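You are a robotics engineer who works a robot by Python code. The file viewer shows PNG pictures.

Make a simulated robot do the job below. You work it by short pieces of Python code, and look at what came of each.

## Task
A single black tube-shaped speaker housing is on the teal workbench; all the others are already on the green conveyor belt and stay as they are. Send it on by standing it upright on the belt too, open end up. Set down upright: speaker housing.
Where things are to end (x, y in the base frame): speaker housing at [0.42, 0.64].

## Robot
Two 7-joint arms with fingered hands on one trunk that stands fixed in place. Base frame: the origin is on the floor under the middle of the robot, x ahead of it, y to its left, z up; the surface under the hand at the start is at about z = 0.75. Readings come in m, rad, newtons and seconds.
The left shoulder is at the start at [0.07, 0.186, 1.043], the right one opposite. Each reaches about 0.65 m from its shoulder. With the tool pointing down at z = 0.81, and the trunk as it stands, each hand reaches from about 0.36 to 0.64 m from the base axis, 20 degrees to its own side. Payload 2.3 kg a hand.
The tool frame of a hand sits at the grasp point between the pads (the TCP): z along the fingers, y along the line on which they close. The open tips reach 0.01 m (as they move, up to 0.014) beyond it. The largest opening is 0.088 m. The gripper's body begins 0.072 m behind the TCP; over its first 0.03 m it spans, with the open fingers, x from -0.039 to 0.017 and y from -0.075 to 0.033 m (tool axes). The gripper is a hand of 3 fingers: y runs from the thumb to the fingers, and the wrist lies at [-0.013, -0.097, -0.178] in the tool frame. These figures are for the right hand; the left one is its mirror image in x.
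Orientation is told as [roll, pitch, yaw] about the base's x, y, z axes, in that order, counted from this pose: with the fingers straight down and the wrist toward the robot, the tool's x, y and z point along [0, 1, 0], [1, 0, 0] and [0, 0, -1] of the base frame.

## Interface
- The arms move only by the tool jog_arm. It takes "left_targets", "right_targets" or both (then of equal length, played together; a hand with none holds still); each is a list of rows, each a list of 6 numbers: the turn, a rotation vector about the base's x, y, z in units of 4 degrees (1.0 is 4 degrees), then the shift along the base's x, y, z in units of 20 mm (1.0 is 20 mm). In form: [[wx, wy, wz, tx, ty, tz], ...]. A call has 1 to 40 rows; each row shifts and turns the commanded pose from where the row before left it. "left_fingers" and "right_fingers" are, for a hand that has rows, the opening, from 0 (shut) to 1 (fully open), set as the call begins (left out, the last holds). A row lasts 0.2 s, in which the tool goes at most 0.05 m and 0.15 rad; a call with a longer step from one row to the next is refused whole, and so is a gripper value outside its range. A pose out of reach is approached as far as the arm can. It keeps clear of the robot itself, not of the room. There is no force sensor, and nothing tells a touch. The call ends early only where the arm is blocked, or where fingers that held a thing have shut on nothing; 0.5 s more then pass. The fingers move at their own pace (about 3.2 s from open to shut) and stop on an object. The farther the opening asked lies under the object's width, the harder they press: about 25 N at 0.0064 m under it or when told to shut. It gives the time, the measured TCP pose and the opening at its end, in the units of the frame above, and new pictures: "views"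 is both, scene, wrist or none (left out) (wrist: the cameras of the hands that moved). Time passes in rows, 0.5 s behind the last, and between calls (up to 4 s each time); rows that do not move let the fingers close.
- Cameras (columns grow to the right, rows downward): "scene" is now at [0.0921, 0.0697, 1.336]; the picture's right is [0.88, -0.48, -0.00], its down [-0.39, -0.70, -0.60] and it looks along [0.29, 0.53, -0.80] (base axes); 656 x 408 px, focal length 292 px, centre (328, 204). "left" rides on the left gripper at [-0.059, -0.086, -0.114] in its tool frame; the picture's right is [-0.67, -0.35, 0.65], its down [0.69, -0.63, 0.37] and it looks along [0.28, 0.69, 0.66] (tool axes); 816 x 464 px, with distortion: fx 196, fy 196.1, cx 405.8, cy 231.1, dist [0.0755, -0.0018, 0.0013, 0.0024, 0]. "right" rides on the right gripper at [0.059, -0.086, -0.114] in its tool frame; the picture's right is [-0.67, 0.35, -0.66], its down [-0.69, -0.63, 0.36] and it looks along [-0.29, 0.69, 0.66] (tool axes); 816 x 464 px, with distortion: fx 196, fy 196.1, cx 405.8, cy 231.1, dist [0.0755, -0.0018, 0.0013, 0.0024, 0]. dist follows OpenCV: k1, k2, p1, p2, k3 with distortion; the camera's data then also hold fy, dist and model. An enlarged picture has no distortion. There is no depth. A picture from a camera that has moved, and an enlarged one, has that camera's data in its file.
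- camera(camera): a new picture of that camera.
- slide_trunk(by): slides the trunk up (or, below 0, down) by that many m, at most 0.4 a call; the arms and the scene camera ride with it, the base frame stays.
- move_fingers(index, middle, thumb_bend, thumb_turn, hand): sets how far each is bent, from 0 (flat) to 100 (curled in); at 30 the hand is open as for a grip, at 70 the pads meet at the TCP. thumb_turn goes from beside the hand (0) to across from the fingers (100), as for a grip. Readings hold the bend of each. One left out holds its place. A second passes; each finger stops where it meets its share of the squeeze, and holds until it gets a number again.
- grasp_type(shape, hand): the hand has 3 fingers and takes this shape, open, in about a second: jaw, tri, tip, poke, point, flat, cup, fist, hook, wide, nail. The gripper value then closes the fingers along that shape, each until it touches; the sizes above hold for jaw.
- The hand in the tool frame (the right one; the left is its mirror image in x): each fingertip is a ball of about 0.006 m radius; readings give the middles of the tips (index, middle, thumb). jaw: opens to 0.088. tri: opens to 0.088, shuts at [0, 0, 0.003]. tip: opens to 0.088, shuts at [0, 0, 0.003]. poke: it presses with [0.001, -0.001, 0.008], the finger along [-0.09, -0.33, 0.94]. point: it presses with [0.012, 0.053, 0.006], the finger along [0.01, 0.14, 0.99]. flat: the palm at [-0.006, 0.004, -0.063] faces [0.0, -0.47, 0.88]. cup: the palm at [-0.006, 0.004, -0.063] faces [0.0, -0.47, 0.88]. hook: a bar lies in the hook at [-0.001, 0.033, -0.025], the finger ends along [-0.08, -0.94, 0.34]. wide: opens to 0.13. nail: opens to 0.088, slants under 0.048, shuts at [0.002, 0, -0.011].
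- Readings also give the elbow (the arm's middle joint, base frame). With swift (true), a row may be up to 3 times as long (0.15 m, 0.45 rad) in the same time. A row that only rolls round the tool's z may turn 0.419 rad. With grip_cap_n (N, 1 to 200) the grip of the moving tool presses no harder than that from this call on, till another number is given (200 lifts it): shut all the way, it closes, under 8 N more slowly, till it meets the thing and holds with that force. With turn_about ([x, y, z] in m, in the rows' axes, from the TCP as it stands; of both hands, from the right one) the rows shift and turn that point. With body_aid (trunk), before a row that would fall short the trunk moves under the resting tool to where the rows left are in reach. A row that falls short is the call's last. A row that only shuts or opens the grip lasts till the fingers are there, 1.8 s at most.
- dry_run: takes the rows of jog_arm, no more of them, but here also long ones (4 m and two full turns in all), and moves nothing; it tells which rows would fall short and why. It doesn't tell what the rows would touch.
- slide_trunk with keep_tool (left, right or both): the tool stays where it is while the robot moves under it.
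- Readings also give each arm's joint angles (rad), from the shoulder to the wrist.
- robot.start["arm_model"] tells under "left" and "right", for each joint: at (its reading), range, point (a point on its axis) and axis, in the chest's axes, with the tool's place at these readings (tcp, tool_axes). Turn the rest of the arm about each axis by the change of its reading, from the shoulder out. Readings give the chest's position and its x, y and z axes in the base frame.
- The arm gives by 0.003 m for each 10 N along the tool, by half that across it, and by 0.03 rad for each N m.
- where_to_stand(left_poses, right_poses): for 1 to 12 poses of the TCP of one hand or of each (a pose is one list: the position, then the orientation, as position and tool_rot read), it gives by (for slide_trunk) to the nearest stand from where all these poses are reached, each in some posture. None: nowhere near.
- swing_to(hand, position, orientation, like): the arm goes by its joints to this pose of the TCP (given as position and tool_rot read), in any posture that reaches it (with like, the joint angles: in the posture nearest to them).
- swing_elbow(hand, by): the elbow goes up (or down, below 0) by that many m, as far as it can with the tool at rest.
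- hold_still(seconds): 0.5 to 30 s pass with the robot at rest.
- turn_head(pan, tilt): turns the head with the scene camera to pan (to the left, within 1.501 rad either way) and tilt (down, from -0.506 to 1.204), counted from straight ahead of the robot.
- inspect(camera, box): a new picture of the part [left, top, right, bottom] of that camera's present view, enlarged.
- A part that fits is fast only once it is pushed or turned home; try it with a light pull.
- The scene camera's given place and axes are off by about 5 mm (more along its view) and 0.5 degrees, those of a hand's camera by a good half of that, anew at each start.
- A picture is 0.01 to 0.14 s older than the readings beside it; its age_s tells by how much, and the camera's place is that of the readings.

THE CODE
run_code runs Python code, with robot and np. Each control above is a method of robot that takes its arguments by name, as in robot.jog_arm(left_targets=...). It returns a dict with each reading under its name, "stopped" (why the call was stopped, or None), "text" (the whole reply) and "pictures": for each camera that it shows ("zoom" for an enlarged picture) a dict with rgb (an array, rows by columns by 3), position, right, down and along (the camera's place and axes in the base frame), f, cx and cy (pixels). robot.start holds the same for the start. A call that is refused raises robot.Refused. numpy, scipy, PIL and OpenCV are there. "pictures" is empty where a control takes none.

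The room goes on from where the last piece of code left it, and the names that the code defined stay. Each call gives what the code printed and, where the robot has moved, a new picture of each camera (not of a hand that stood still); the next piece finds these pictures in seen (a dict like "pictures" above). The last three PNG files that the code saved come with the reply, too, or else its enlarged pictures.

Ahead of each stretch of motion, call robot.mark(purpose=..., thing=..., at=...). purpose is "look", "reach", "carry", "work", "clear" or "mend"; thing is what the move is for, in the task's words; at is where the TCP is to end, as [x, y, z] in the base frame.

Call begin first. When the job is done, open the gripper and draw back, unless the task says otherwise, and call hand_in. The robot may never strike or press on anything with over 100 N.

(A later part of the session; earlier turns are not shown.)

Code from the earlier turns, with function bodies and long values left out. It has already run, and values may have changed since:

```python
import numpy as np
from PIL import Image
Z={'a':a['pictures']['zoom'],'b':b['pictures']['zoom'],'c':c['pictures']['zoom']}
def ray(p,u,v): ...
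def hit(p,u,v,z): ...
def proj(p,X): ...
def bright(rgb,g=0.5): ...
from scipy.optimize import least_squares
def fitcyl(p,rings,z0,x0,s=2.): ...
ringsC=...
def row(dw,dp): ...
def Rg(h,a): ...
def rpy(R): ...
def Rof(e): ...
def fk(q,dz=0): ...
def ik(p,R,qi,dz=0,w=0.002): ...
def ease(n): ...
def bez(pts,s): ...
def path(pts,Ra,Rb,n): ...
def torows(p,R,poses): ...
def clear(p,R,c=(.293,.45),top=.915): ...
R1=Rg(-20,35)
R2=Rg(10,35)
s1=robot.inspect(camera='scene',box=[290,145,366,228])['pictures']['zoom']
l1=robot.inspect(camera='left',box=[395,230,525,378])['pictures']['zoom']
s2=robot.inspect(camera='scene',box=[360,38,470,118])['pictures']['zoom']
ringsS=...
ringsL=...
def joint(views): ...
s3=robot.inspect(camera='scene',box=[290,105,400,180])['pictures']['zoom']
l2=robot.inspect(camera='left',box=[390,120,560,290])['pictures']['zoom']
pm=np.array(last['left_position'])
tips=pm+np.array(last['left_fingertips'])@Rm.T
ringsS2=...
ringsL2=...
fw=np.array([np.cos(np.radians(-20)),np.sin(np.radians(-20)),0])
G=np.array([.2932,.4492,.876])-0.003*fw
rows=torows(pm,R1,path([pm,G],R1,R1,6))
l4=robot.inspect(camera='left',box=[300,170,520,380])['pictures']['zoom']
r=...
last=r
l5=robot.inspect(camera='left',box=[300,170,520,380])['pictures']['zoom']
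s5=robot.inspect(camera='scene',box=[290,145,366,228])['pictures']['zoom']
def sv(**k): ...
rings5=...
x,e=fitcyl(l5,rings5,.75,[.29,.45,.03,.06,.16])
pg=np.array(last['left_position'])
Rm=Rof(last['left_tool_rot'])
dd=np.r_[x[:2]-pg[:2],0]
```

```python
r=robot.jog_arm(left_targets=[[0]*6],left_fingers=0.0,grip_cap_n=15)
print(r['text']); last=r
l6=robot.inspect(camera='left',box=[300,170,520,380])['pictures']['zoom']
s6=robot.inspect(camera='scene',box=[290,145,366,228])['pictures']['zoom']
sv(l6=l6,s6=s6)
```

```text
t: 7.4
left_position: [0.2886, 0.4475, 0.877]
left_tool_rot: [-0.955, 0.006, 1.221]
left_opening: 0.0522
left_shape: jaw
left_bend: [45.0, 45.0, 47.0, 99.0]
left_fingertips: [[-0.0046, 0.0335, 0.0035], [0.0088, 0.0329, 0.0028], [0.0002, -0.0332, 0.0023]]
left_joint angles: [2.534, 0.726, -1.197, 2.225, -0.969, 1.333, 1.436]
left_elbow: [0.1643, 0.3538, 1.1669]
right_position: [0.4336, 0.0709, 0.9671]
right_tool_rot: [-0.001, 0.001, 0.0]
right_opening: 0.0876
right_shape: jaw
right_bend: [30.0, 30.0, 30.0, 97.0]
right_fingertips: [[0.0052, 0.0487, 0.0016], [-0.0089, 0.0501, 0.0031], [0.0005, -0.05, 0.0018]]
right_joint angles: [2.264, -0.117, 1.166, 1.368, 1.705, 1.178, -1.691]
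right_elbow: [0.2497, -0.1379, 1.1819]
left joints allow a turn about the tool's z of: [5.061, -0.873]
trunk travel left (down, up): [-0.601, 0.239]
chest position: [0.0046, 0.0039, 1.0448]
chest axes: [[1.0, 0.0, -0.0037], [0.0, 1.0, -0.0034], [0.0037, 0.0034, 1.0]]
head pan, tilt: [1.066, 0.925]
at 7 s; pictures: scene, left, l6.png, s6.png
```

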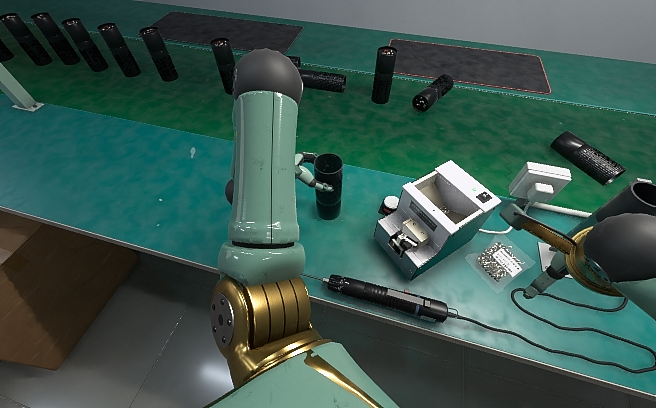

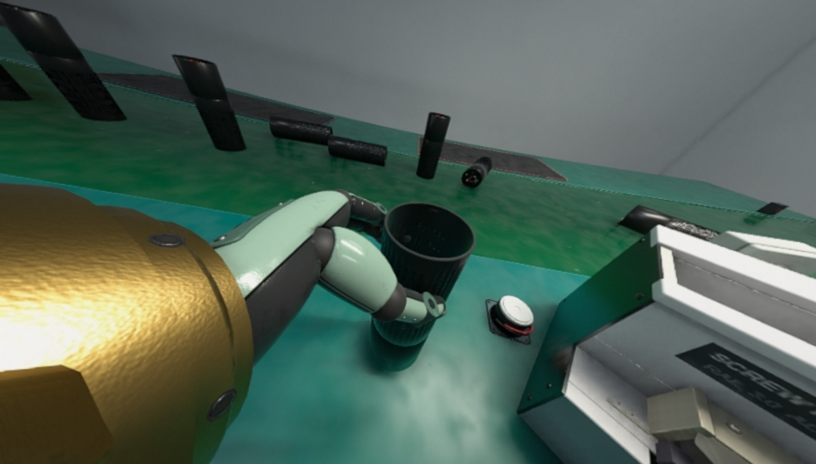

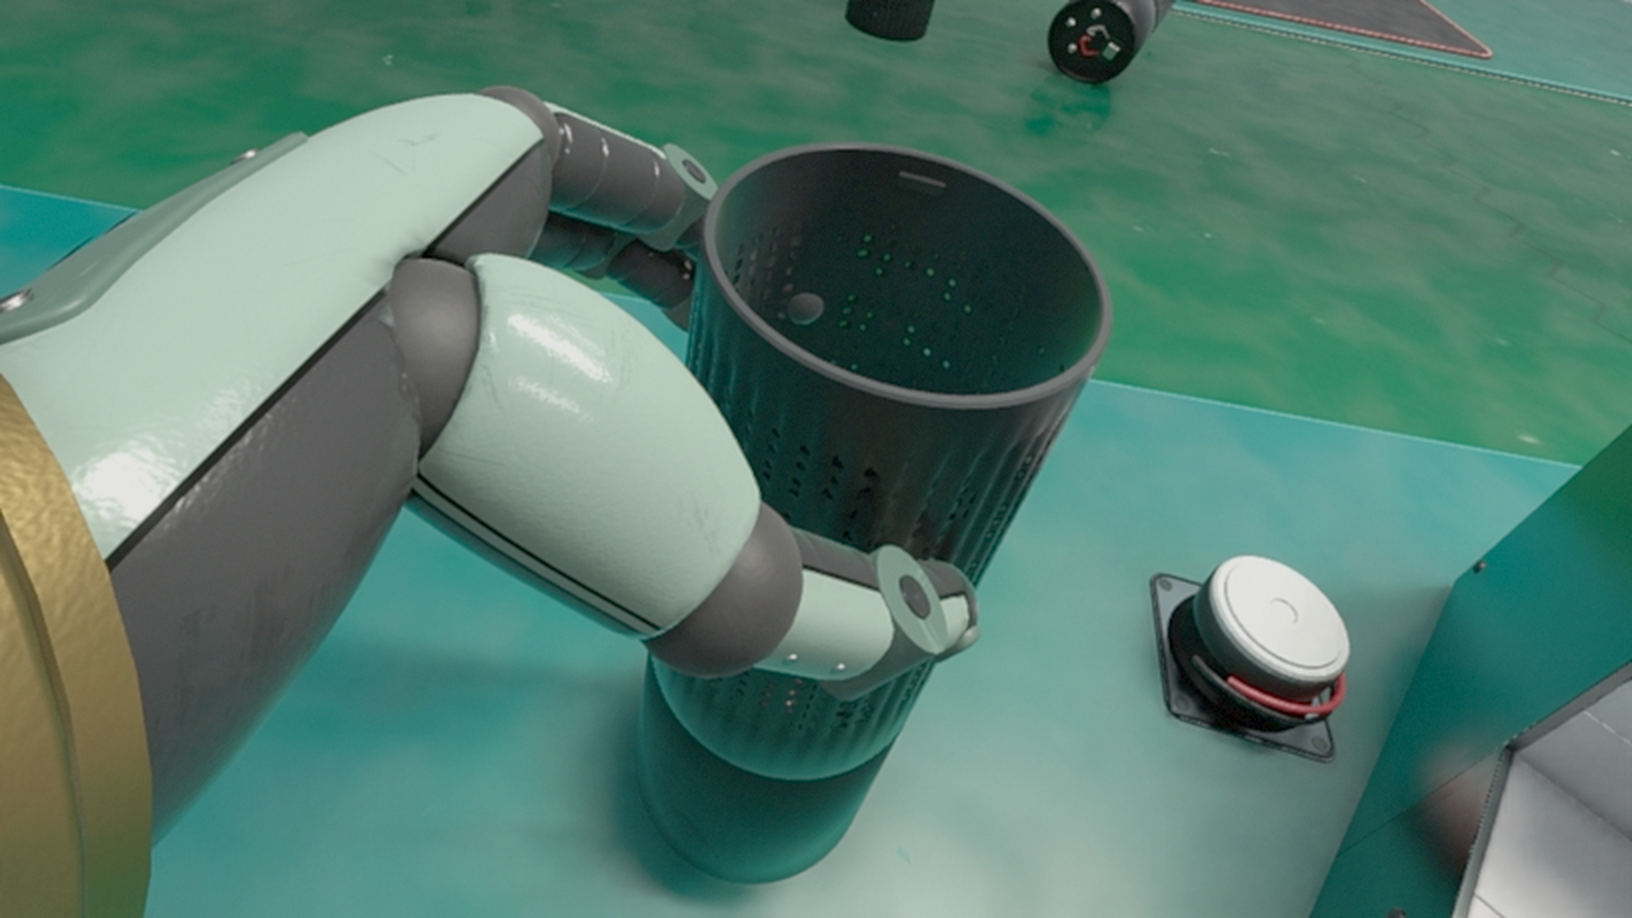

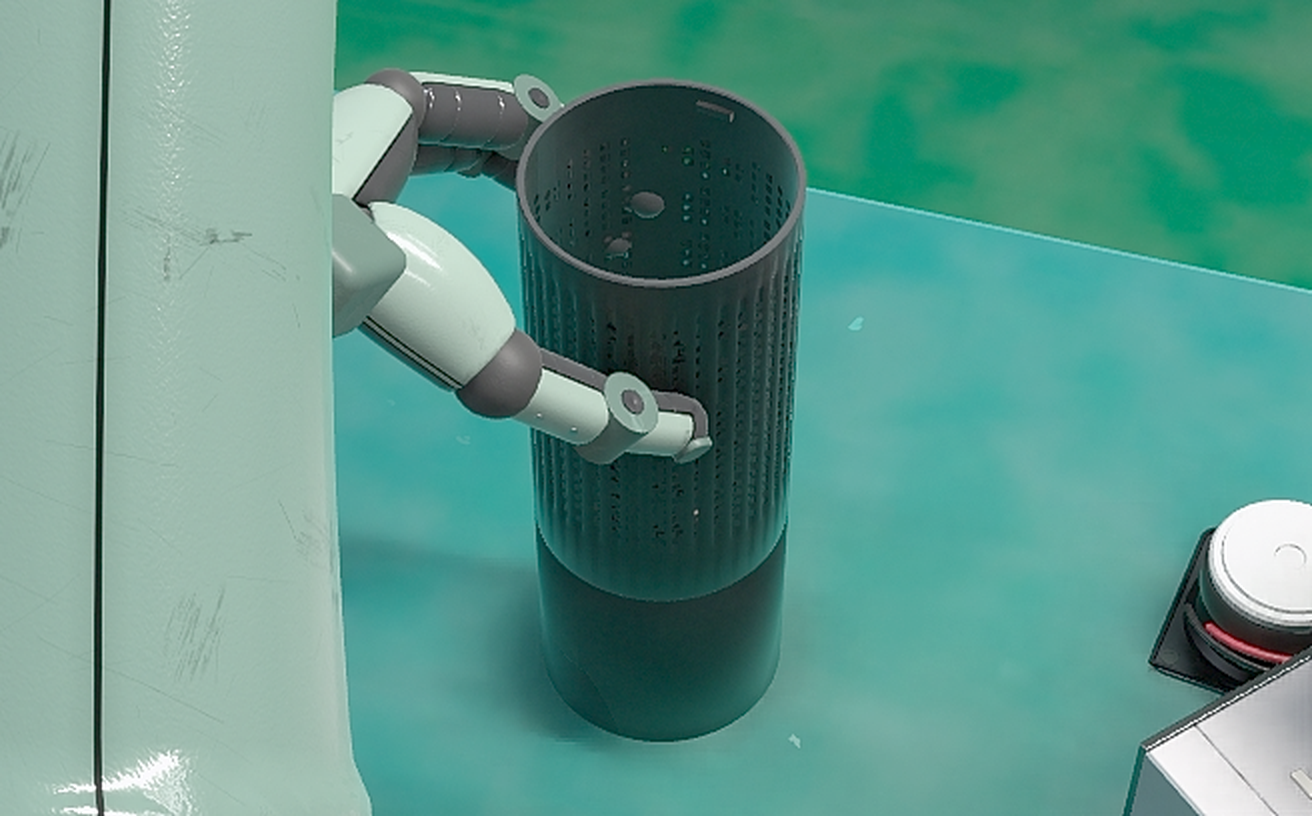

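```python
pg=np.array(last['left_position']); grasp=last
fw2=np.array([np.cos(np.radians(10)),np.sin(np.radians(10)),0])
Tp=np.array([.42,.64,pg[2]])-0.0035*fw2
H=Tp+[0,0,.014]
Cc=path([pg,pg+[0,0,.06],H+[0,0,.04],H],R1,R2,15)
rows=torows(pg,R1,Cc)
dr=robot.dry_run(left_targets=rows+[row([0,0,0],[0,0,-.03])]);print(dr['text'])
if 'every row' in dr['text']:
    robot.mark(purpose='carry',thing='speaker housing',at=[float(x) for x in Tp])
    r=robot.jog_arm(left_targets=rows);print(r['text'],H);last=r
    l7=robot.inspect(camera='left',box=[300,170,520,380])['pictures']['zoom']
    s7=robot.inspect(camera='scene',box=[295,85,375,168])['pictures']['zoom']
    sv(l7=l7,s7=s7)
```

```text
every row is in reach
left fingertips at the last pose, as now bent (base frame): [[0.419, 0.673, 0.862], [0.411, 0.672, 0.851], [0.427, 0.608, 0.859]]
t: 10.6
left_position: [0.4208, 0.6419, 0.8909]
left_tool_rot: [-0.96, 0.004, 1.74]
left_opening: 0.0267
left_shape: jaw
left_bend: [64.0, 58.0, 62.0, 100.0]
left_fingertips: [[-0.0046, 0.0134, 0.0019], [0.0092, 0.0202, 0.0024], [-0.0019, -0.008, -0.0001]]
left_joint angles: [2.086, 0.761, -0.709, 1.124, -0.546, 0.346, 1.96]
left_elbow: [0.2125, 0.3528, 1.1032]
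right_position: [0.4338, 0.0709, 0.9671]
right_tool_rot: [-0.001, 0.001, 0.0]
right_opening: 0.0876
right_shape: jaw
right_bend: [30.0, 30.0, 30.0, 97.0]
right_fingertips: [[0.0052, 0.0487, 0.0016], [-0.0089, 0.0501, 0.0031], [0.0005, -0.05, 0.0018]]
right_joint angles: [2.267, -0.113, 1.166, 1.377, 1.703, 1.178, -1.686]
right_elbow: [0.25, -0.1406, 1.1825]
left joints allow a turn about the tool's z of: [1.047, -0.698]
trunk travel left (down, up): [-0.602, 0.238]
chest position: [0.0053, 0.004, 1.0443]
chest axes: [[1.0, 0.0, -0.0047], [0.0, 1.0, -0.004], [0.0047, 0.004, 1.0]]
head pan, tilt: [1.066, 0.925]
stopped in row 15 (left hand): the held thing left the tool; the commanded pose is now the measured one [0.41655317 0.63939223 0.891     ]
at 11 s; pictures: scene, left, l7.png, s7.png
```

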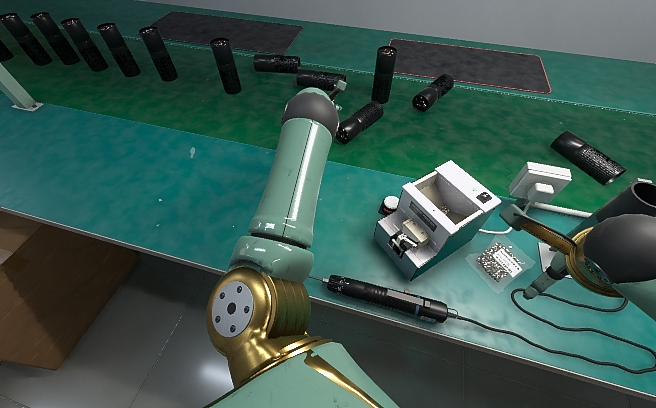

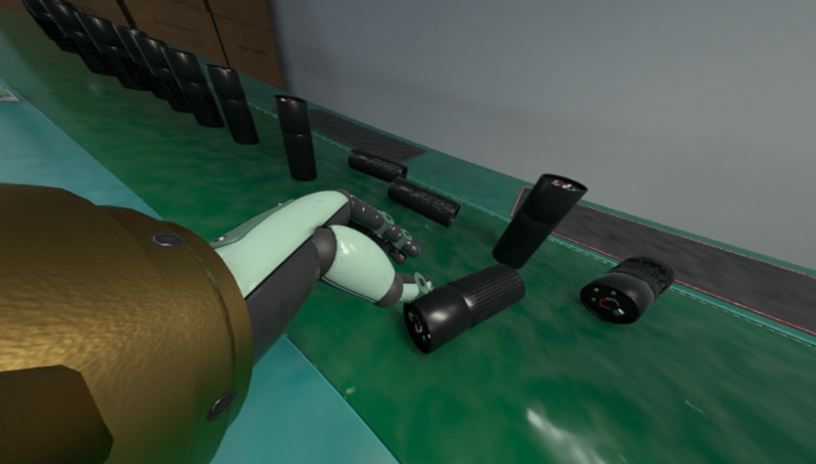

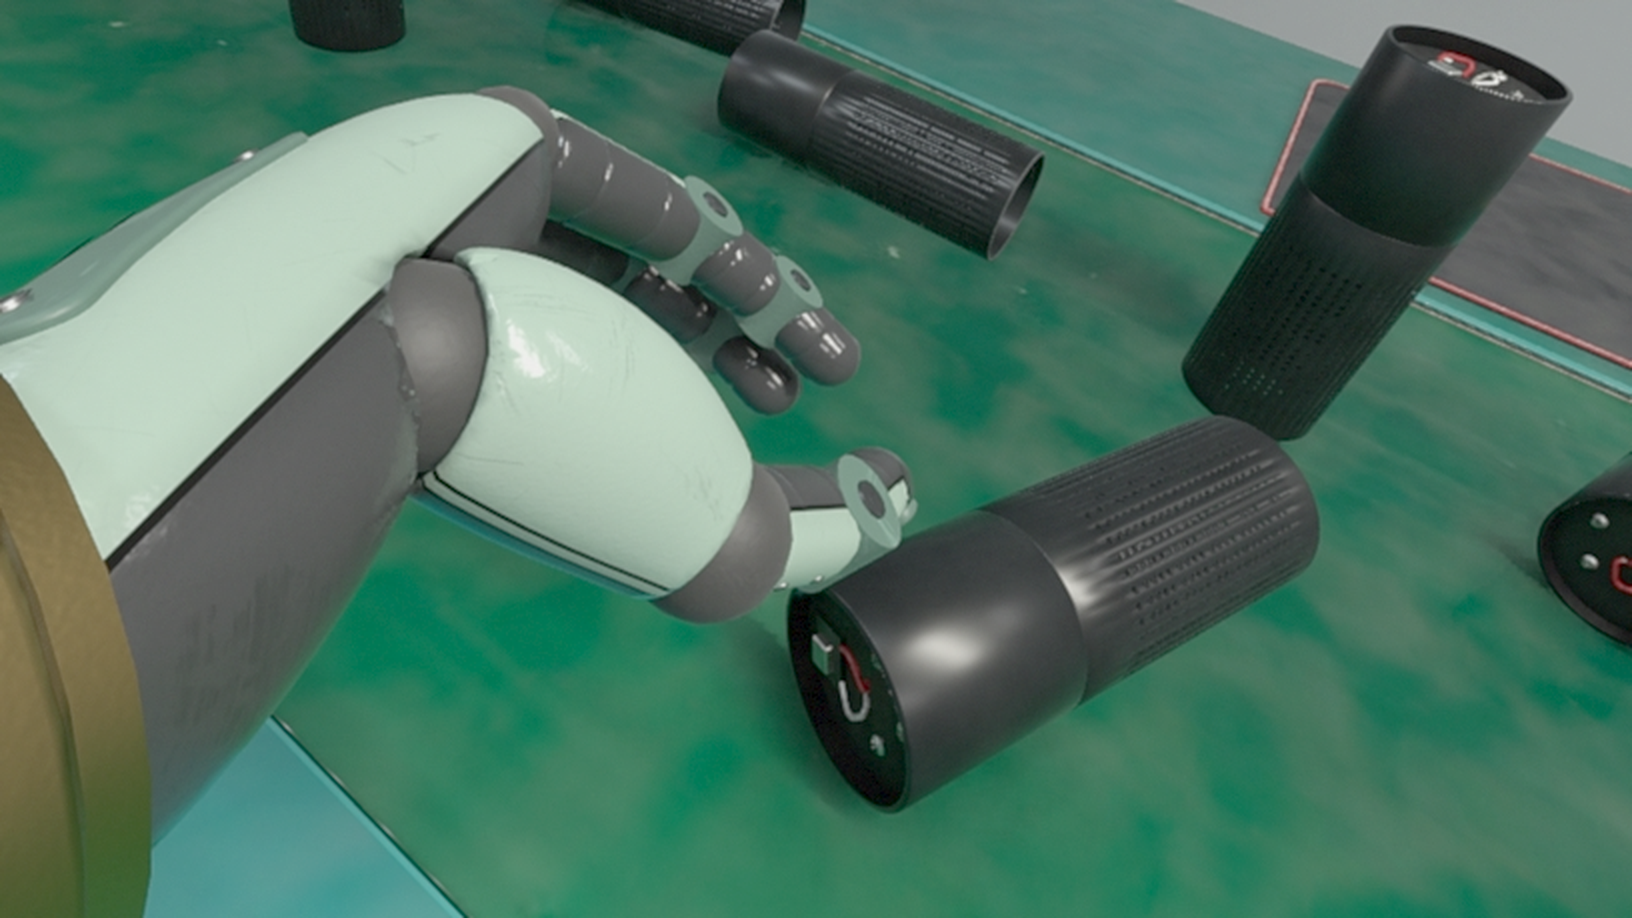

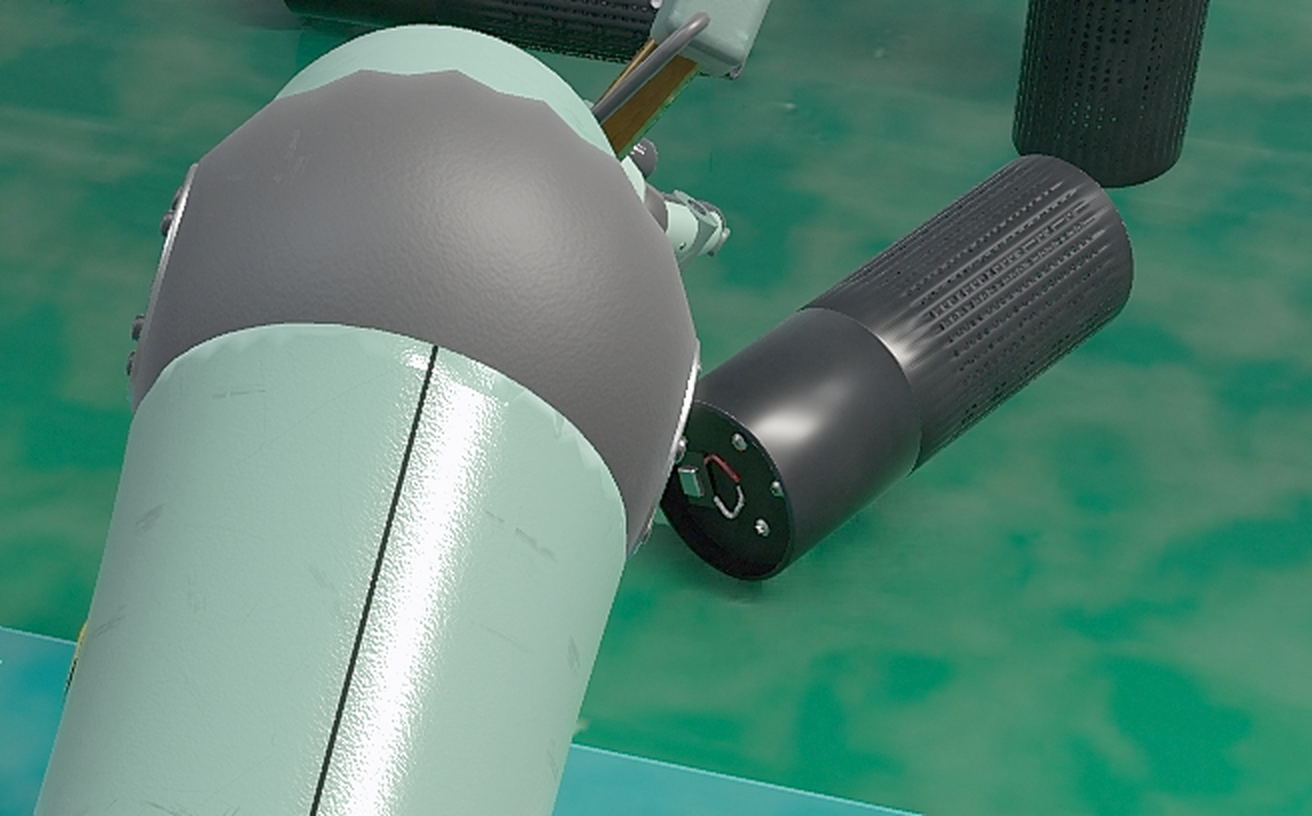

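```python
r=robot.camera(camera='scene');print(r['text'])
l8=robot.inspect(camera='left',box=[390,240,540,370])['pictures']['zoom']
s8=robot.inspect(camera='scene',box=[320,80,410,155])['pictures']['zoom']
sc8=r['pictures']['scene']
sv(l8=l8,s8=s8,sc8=sc8)
print({x:y for x,y in l8.items() if x!='rgb'})
```

```text
taken
{'position': array([0.3743, 0.5478, 1.005 ]), 'right': array([ 0.9668, -0.1881,  0.1728]), 'down': array([ 0.0137, -0.6375, -0.7703]), 'along': array([ 0.2551,  0.7472, -0.6137]), 'f': 718.1, 'cx': 199.9, 'cy': -31.1, 'age_s': 0.036}
at 11 s; pictures: l8.png, s8.png, sc8.png
```

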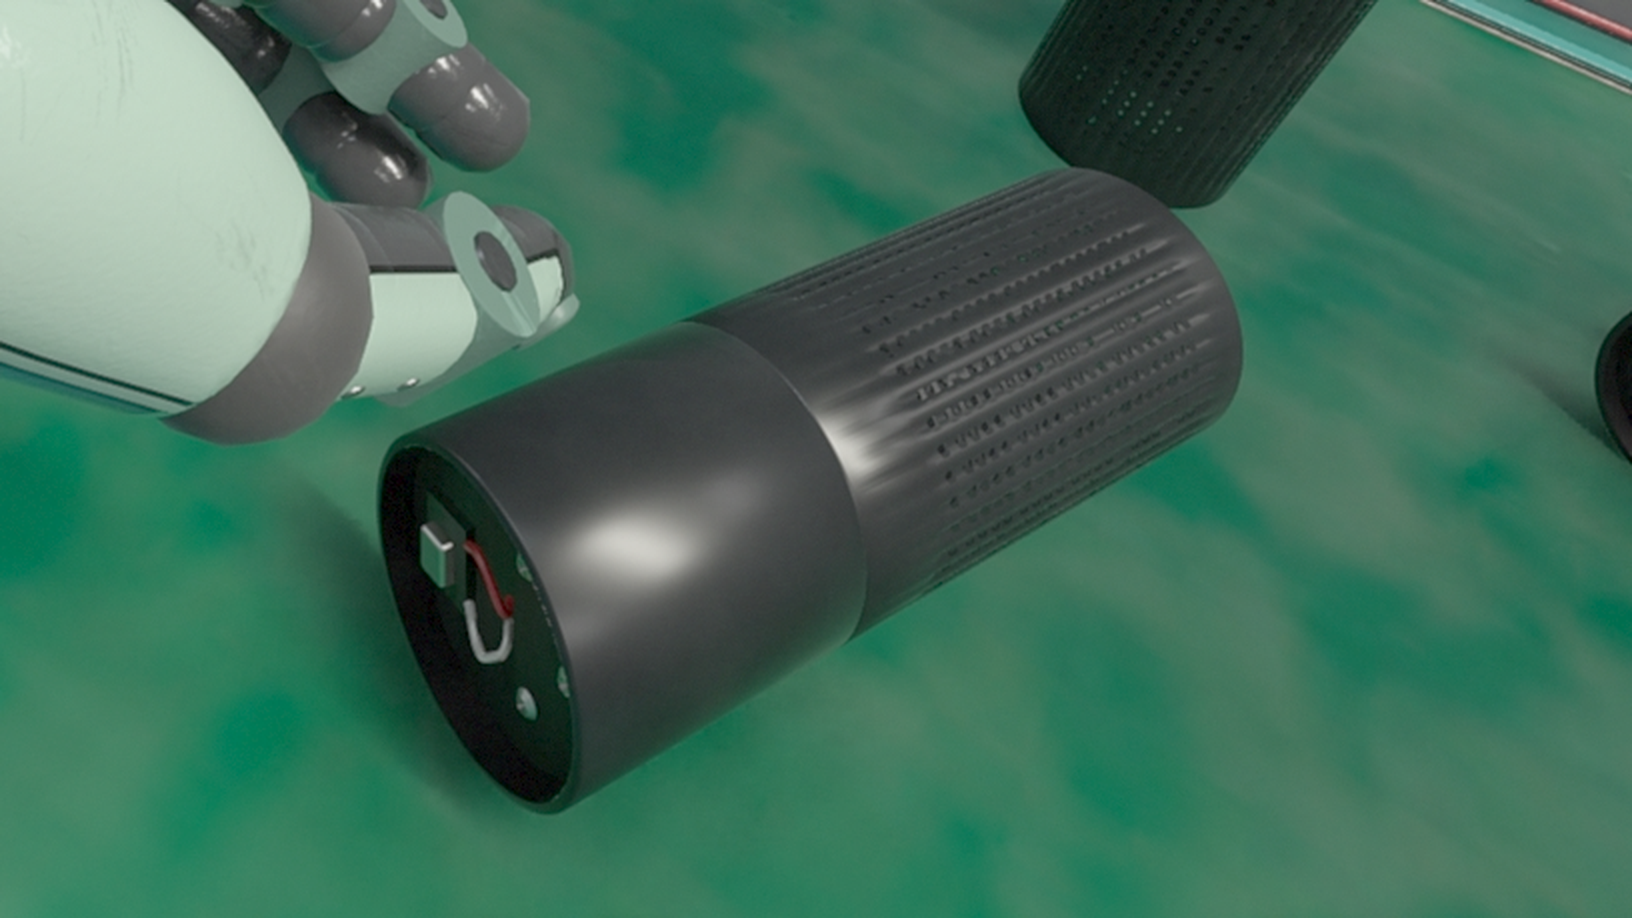

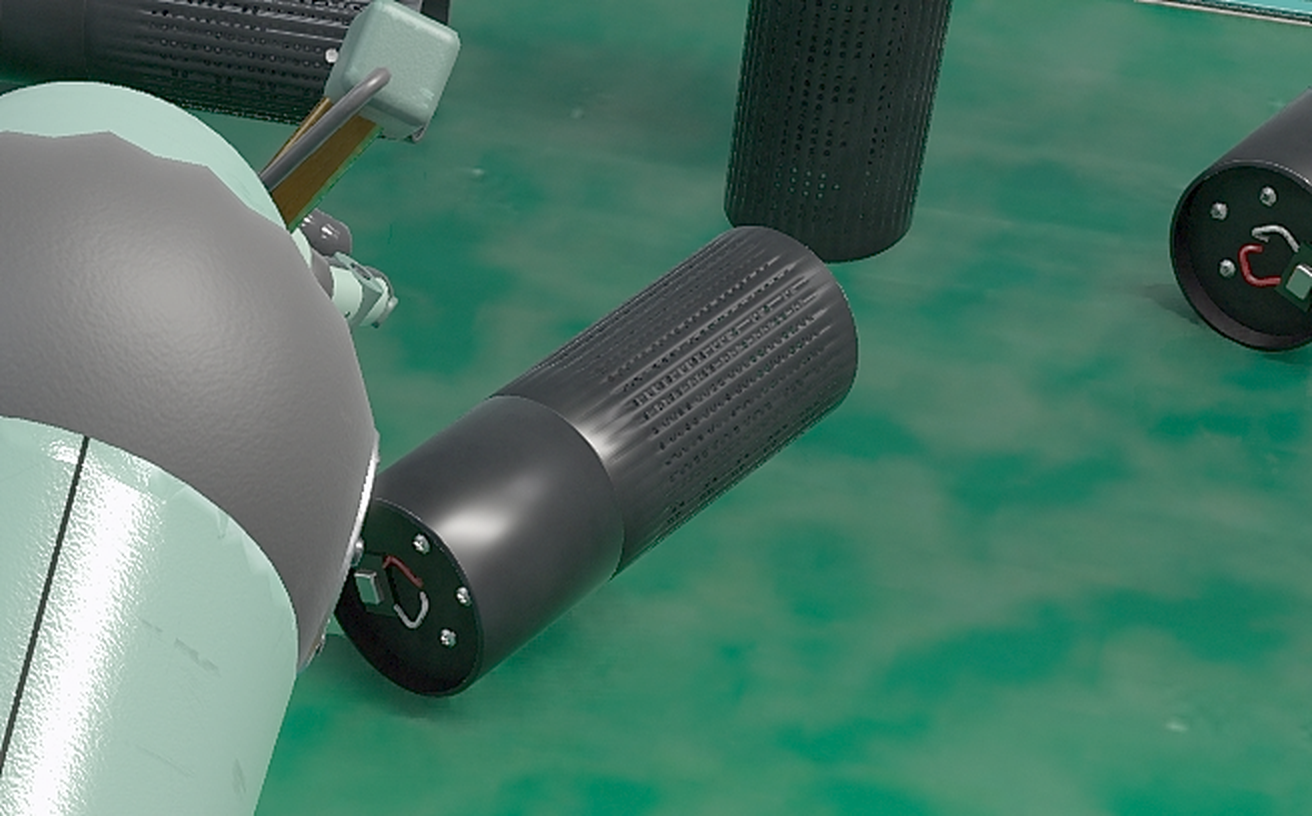

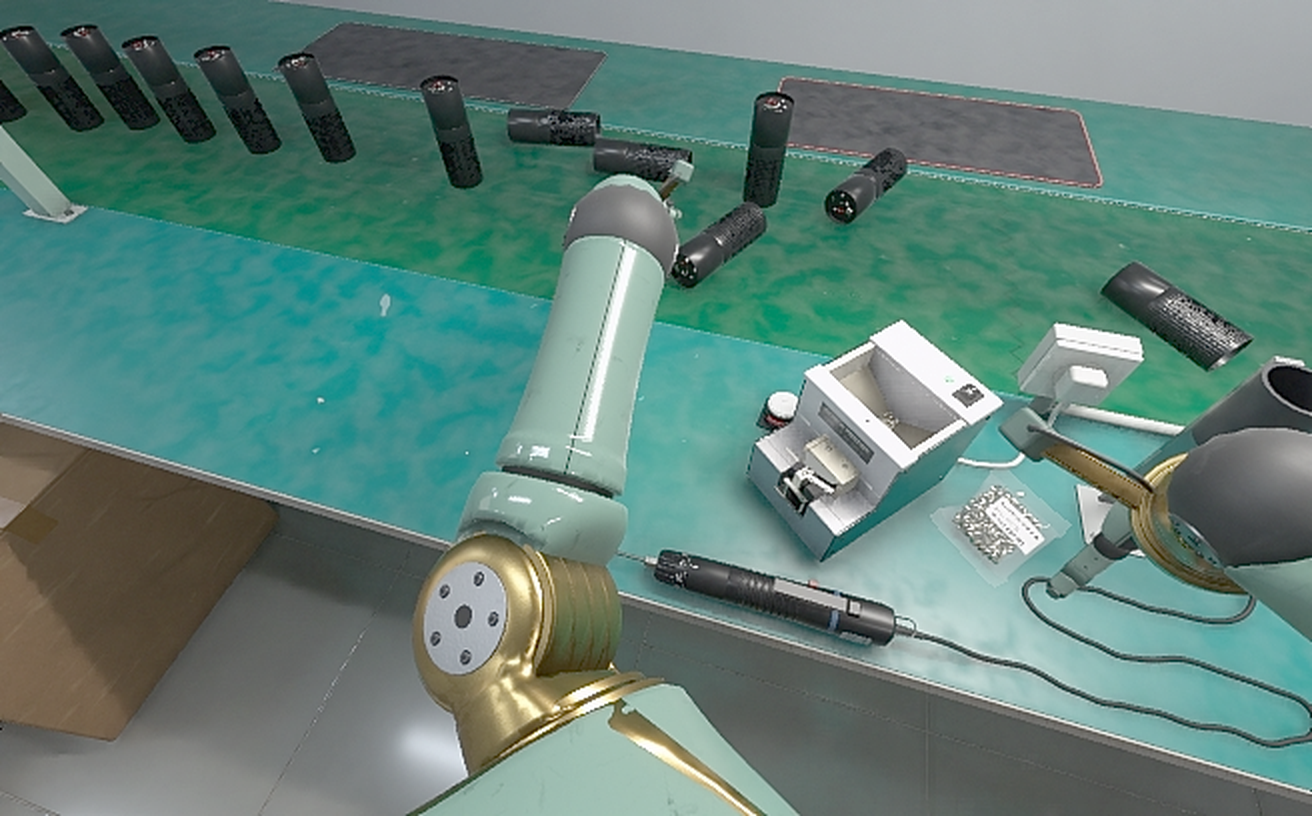

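```python
def fitlie(views,x0,fixr=0.03,offs=(0,0.0578,0.164)):
    def res(q):
        c=q[:3];ax=np.array([np.cos(q[3])*np.cos(q[4]),np.sin(q[3])*np.cos(q[4]),np.sin(q[4])]);out=[]
        e1=np.array([-np.sin(q[3]),np.cos(q[3]),0]);e2=np.cross(ax,e1);t=np.linspace(0,2*np.pi,721)
        for p,rings in views:
            for o,pts in zip(offs,rings):
                if not pts: continue
                uv=proj(p,c+o*ax+fixr*(np.outer(np.cos(t),e1)+np.outer(np.sin(t),e2)))*2
                A_=uv[:-1];B_=uv[1:]-A_
                for w in pts:
                    s=np.clip(((w-A_)*B_).sum(1)/(B_**2).sum(1),0,1);dv=w-A_-s[:,None]*B_;i=np.argmin((dv**2).sum(1))
                    out.append((dv[i,0]*B_[i,1]-dv[i,1]*B_[i,0])/np.linalg.norm(B_[i]))
        return out
    r=least_squares(res,x0,x_scale=[.01,.01,.01,.1,.1],diff_step=1e-5);return r.x.round(4),np.std(r.fun).round(2)
rl8=[[(378,495),(390,450),(415,435),(460,462),(520,535),(565,635),(582,730),(575,790),(548,814),(500,790),(440,700),(395,590)],[(690,321),(740,343),(800,397),(848,480),(867,565),(853,635)],[(1075,168),(1130,185),(1190,230),(1230,290),(1243,350),(1230,405)]]
rs8=[[(380,497),(420,522),(465,580),(484,640),(470,685),(435,697),(385,675),(340,620)],[(500,396),(550,410),(595,455),(622,520),(615,570)],[(745,226),(790,238),(835,278),(857,335),(850,385)]]
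print(fitlie([(l8,rl8)],[.44,.64,.78,.2,0]))
s8c=dict(s8);s8c['position']=s8['position']+np.array([-.0027,.0097,.0054])*1.2
print(fitlie([(s8,rs8)],[.44,.64,.78,.2,0]),fitlie([(s8c,rs8)],[.44,.64,.78,.2,0]))
print('standing, same method',fitlie([(l1,ringsL)],[.29,.45,.75,.2,1.55]),fitlie([(Z['c'],ringsC)],[.29,.45,.75,.2,1.55]),fitlie([(s1,ringsS)],[.29,.45,.75,.2,1.55]))
for z in (.745,.75,.755): print(z,hit(l7,893/2,251/2,z),hit(l2,347/2,331/2,z),hit(Z['b'],503,130,z))
```

```text
(array([0.4466, 0.6497, 0.7785, 0.3184, 0.0058]), np.float64(1.69))
(array([0.4543, 0.6469, 0.7674, 0.3085, 0.0093]), np.float64(0.87)) (array([0.451 , 0.6585, 0.7739, 0.3085, 0.0093]), np.float64(0.87))
standing, same method (array([0.2919, 0.4468, 0.7513, 0.7058, 1.5666]), np.float64(1.22)) (array([ 0.2923,  0.4484,  0.7538, -0.2651,  1.5731]), np.float64(2.06)) (array([0.2958, 0.4409, 0.7455, 1.8972, 1.573 ]), np.float64(1.02))
0.745 [0.53496969 0.88347562 0.745     ] [0.53608046 0.8815058  0.745     ] [0.538223   0.88839398 0.745     ]
0.75 [0.53187943 0.87701919 0.75      ] [0.52942851 0.87337552 0.75      ] [0.53392074 0.88081543 0.75      ]
0.755 [0.52878917 0.87056277 0.755     ] [0.52277657 0.86524524 0.755     ] [0.52961848 0.87323689 0.755     ]
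at 11 s; pictures: none, as the robot has not moved
```

```python
W=np.array([.4472,.6507,.778]);hu=18.0;U=np.array([np.cos(np.radians(hu)),np.sin(np.radians(hu)),0])
qn=np.array(last['left_joint angles'])
print('fk err',fk(qn)[0]-last['left_position'])
for st in (.02,.03,.04):
  for a in (25,30,35,40,50):
    p=W+st*U+[0,0,-.011];R=Rg(hu,a)
    w=robot.where_to_stand(left_poses=[[float(x) for x in np.r_[p,rpy(R)]]])['text'].replace('\n',' ')
    es=[]
    for dz in (-.06,-.1,-.14,-.18):
        q,e=ik(p-[.004,.002,-.003],R,qn,dz); es.append((round(e,4),round(q[3],2),round(fk(q,dz)[2][3][2],3)))
    print(st,a,w,[tuple(map(float,x)) for x in es])
```

```text
fk err [-0.00470812 -0.00258332  0.00399416]
0.02 25 by: None [(0.002, 0.26, 0.906), (0.0001, 0.64, 0.917), (0.0001, 0.79, 0.916), (0.0, 0.86, 0.908)]
0.02 30 by: None [(0.0022, 0.23, 0.915), (0.0001, 0.6, 0.926), (0.0, 0.74, 0.924), (0.0, 0.79, 0.914)]
0.02 35 by: None [(0.0042, 0.23, 0.922), (0.0002, 0.51, 0.931), (0.0001, 0.65, 0.927), (0.0001, 0.69, 0.914)]
0.02 40 by: None [(0.0077, 0.22, 0.928), (0.0007, 0.32, 0.919), (0.0002, 0.5, 0.92), (0.0002, 0.52, 0.903)]
0.02 50 by: None [(0.0182, 0.21, 0.938), (0.0126, 0.22, 0.919), (0.0103, 0.22, 0.899), (0.0111, 0.22, 0.879)]
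0.03 25 by: None [(0.0098, 0.22, 0.907), (0.0002, 0.4, 0.898), (0.0001, 0.64, 0.903), (0.0, 0.73, 0.897)]
0.03 30 by: None [(0.0103, 0.21, 0.914), (0.0006, 0.31, 0.903), (0.0001, 0.57, 0.909), (0.0001, 0.64, 0.9)]
0.03 35 by: None [(0.0123, 0.21, 0.921), (0.0033, 0.23, 0.903), (0.0003, 0.42, 0.904), (0.0002, 0.49, 0.893)]
0.03 40 by: None [(0.0157, 0.21, 0.927), (0.008, 0.22, 0.908), (0.0038, 0.23, 0.89), (0.003, 0.24, 0.871)]
0.03 50 by: None [(0.0259, 0.21, 0.938), (0.0202, 0.21, 0.917), (0.0178, 0.21, 0.898), (0.0183, 0.21, 0.877)]
0.04 25 by: None [(0.0179, 0.21, 0.909), (0.0064, 0.22, 0.887), (0.0002, 0.39, 0.884), (0.0001, 0.55, 0.881)]
0.04 30 by: None [(0.0184, 0.21, 0.915), (0.0082, 0.22, 0.895), (0.0016, 0.25, 0.879), (0.0003, 0.4, 0.876)]
0.04 35 by: None [(0.0204, 0.21, 0.921), (0.0114, 0.22, 0.901), (0.006, 0.22, 0.882), (0.0041, 0.23, 0.864)]
0.04 40 by: None [(0.0237, 0.21, 0.927), (0.016, 0.21, 0.907), (0.0116, 0.22, 0.887), (0.0106, 0.22, 0.868)]
0.04 50 by: None [(0.0337, 0.21, 0.937), (0.0279, 0.21, 0.916), (0.0253, 0.21, 0.896), (0.0256, 0.21, 0.875)]
at 11 s; pictures: scene, left
```

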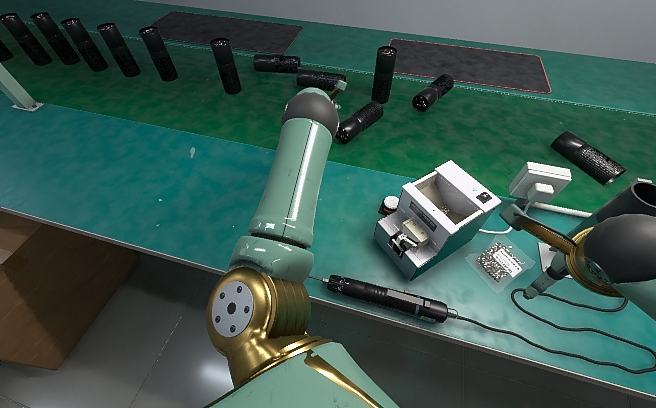

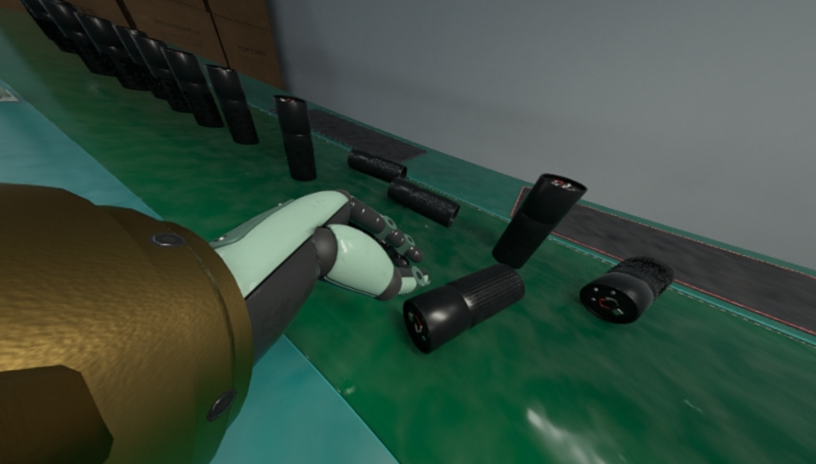

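```python
pn=np.array(last['left_position']);Rn=Rof(last['left_tool_rot'])
for st,a,z in [(.03,30,.767),(.01,30,.767),(-.01,30,.767),(-.03,30,.767),(-.06,30,.767),(.04,30,.93),(.03,30,.93),(.02,30,.93),(.01,30,.93),(0,30,.93),(.03,30,.90),(.02,30,.90),(.02,30,.87)]:
    p=W+st*U;p[2]=z;R=Rg(hu,a)
    w=robot.where_to_stand(left_poses=[[float(x) for x in np.r_[p,rpy(R)]]])['text'].replace('\n',' ')
    t=robot.dry_run(left_targets=torows(pn,Rn,[(p,R)]))['text'].split('\n')[0]
    print(st,a,z,w,'|',t)
```

```text
0.03 30 0.767 by: None | left hand would fall short: row 1 (row 1: the arm is stretched; short by 0.05 m and 0.052 rad; the last pose is in reach with the trunk moved by -0.15 m; with body_aid the robot looks for a place from which the rows are in reach)
0.01 30 0.767 by: -0.2 | left hand would fall short: row 1 (row 1: the arm is stretched; short by 0.03 m and 0.035 rad; the last pose is in reach with the trunk moved by -0.05 m; with body_aid the robot looks for a place from which the rows are in reach)
-0.01 30 0.767 by: -0.2 | left hand would fall short: row 1 (row 1: the arm is stretched; short by 0.008 m and 0.017 rad; the last pose is in reach with the trunk moved by -0.15 m; with body_aid the robot looks for a place from which the rows are in reach)
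-0.03 30 0.767 by: -0.2 | every row is in reach
-0.06 30 0.767 by: -0.2 | every row is in reach
0.04 30 0.93 by: None | every row is in reach
0.03 30 0.93 by: None | every row is in reach
0.02 30 0.93 by: None | every row is in reach
0.01 30 0.93 by: 0.0 | every row is in reach
0 30 0.93 by: 0.0 | every row is in reach
0.03 30 0.9 by: None | every row is in reach
0.02 30 0.9 by: None | every row is in reach
0.02 30 0.87 by: None | every row is in reach
at 11 s; pictures: scene
```

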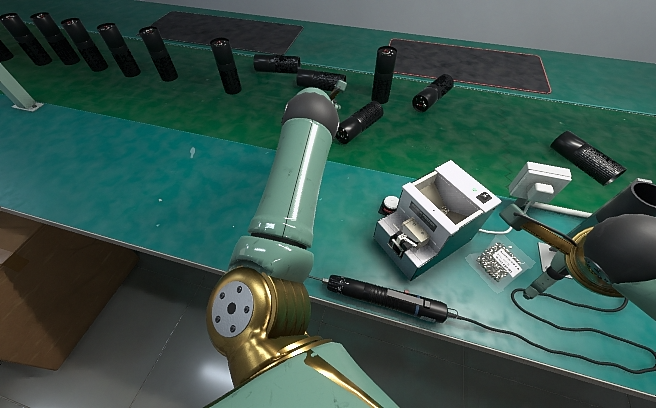

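```python
for dz in (.1,.13,.15,.17): print(dz,robot.dry_run(right_targets=[row([0,0,0],[0,0,dz])])['text'].split('\n')[0])
print(robot.dry_run(left_targets=[row([0,0,0],[0,0,.15])])['text'].split('\n')[0])
for st,a,z in [(.04,30,.917),(.045,30,.917),(.05,30,.917),(.04,33,.917),(.04,35,.917),(.035,35,.917),(.04,35,.93),(.045,30,.93),(.04,30,.90)]:
    p=W+st*U;p[2]=z;R=Rg(hu,a)
    print(st,a,z,robot.dry_run(left_targets=torows(pn,Rn,[(p,R)]))['text'].split('\n')[0][:110])
s9=robot.inspect(camera='scene',box=[356,140,656,340])['pictures']['zoom']
r9=robot.camera(camera='right')['pictures']['right']
sv(s9=s9,r9=r9)
```

```text
0.1 every row is in reach
0.13 every row is in reach
0.15 right hand would fall short: row 1 (row 1: the arm would meet the robot's body; short by 0.01 m and 0.0 rad; the last pose is in reach with the trunk moved by 0.1 m; with body_aid the robot looks for a place from which the rows are in reach)
0.17 right hand would fall short: row 1 (row 1: the arm would meet the robot's body; short by 0.029 m and 0.0 rad; the last pose is in reach with the trunk moved by 0.1 m; with body_aid the robot looks for a place from which the rows are in reach)
every row is in reach
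0.04 30 0.917 every row is in reach
0.045 30 0.917 left hand would fall short: row 1 (row 1: the arm is stretched; short by 0.008 m and 0.017 rad; no clear postu
0.05 30 0.917 left hand would fall short: row 1 (row 1: the arm is stretched; short by 0.014 m and 0.017 rad; no clear postu
0.04 33 0.917 left hand would fall short: row 1 (row 1: the arm is stretched; short by 0.006 m and 0.017 rad; no clear postu
0.04 35 0.917 left hand would fall short: row 1 (row 1: the arm is stretched; short by 0.008 m and 0.017 rad; no clear postu
0.035 35 0.917 every row is in reach
0.04 35 0.93 left hand would fall short: row 1 (row 1: the arm is stretched; short by 0.008 m and 0.017 rad; no clear postu
0.045 30 0.93 left hand would fall short: row 1 (row 1: the arm is stretched; short by 0.007 m and 0.017 rad; no clear postu
0.04 30 0.9 left hand would fall short: row 1 (row 1: the arm is stretched; short by 0.006 m and 0.017 rad; the last pose
at 11 s; pictures: scene, s9.png, r9.png
```

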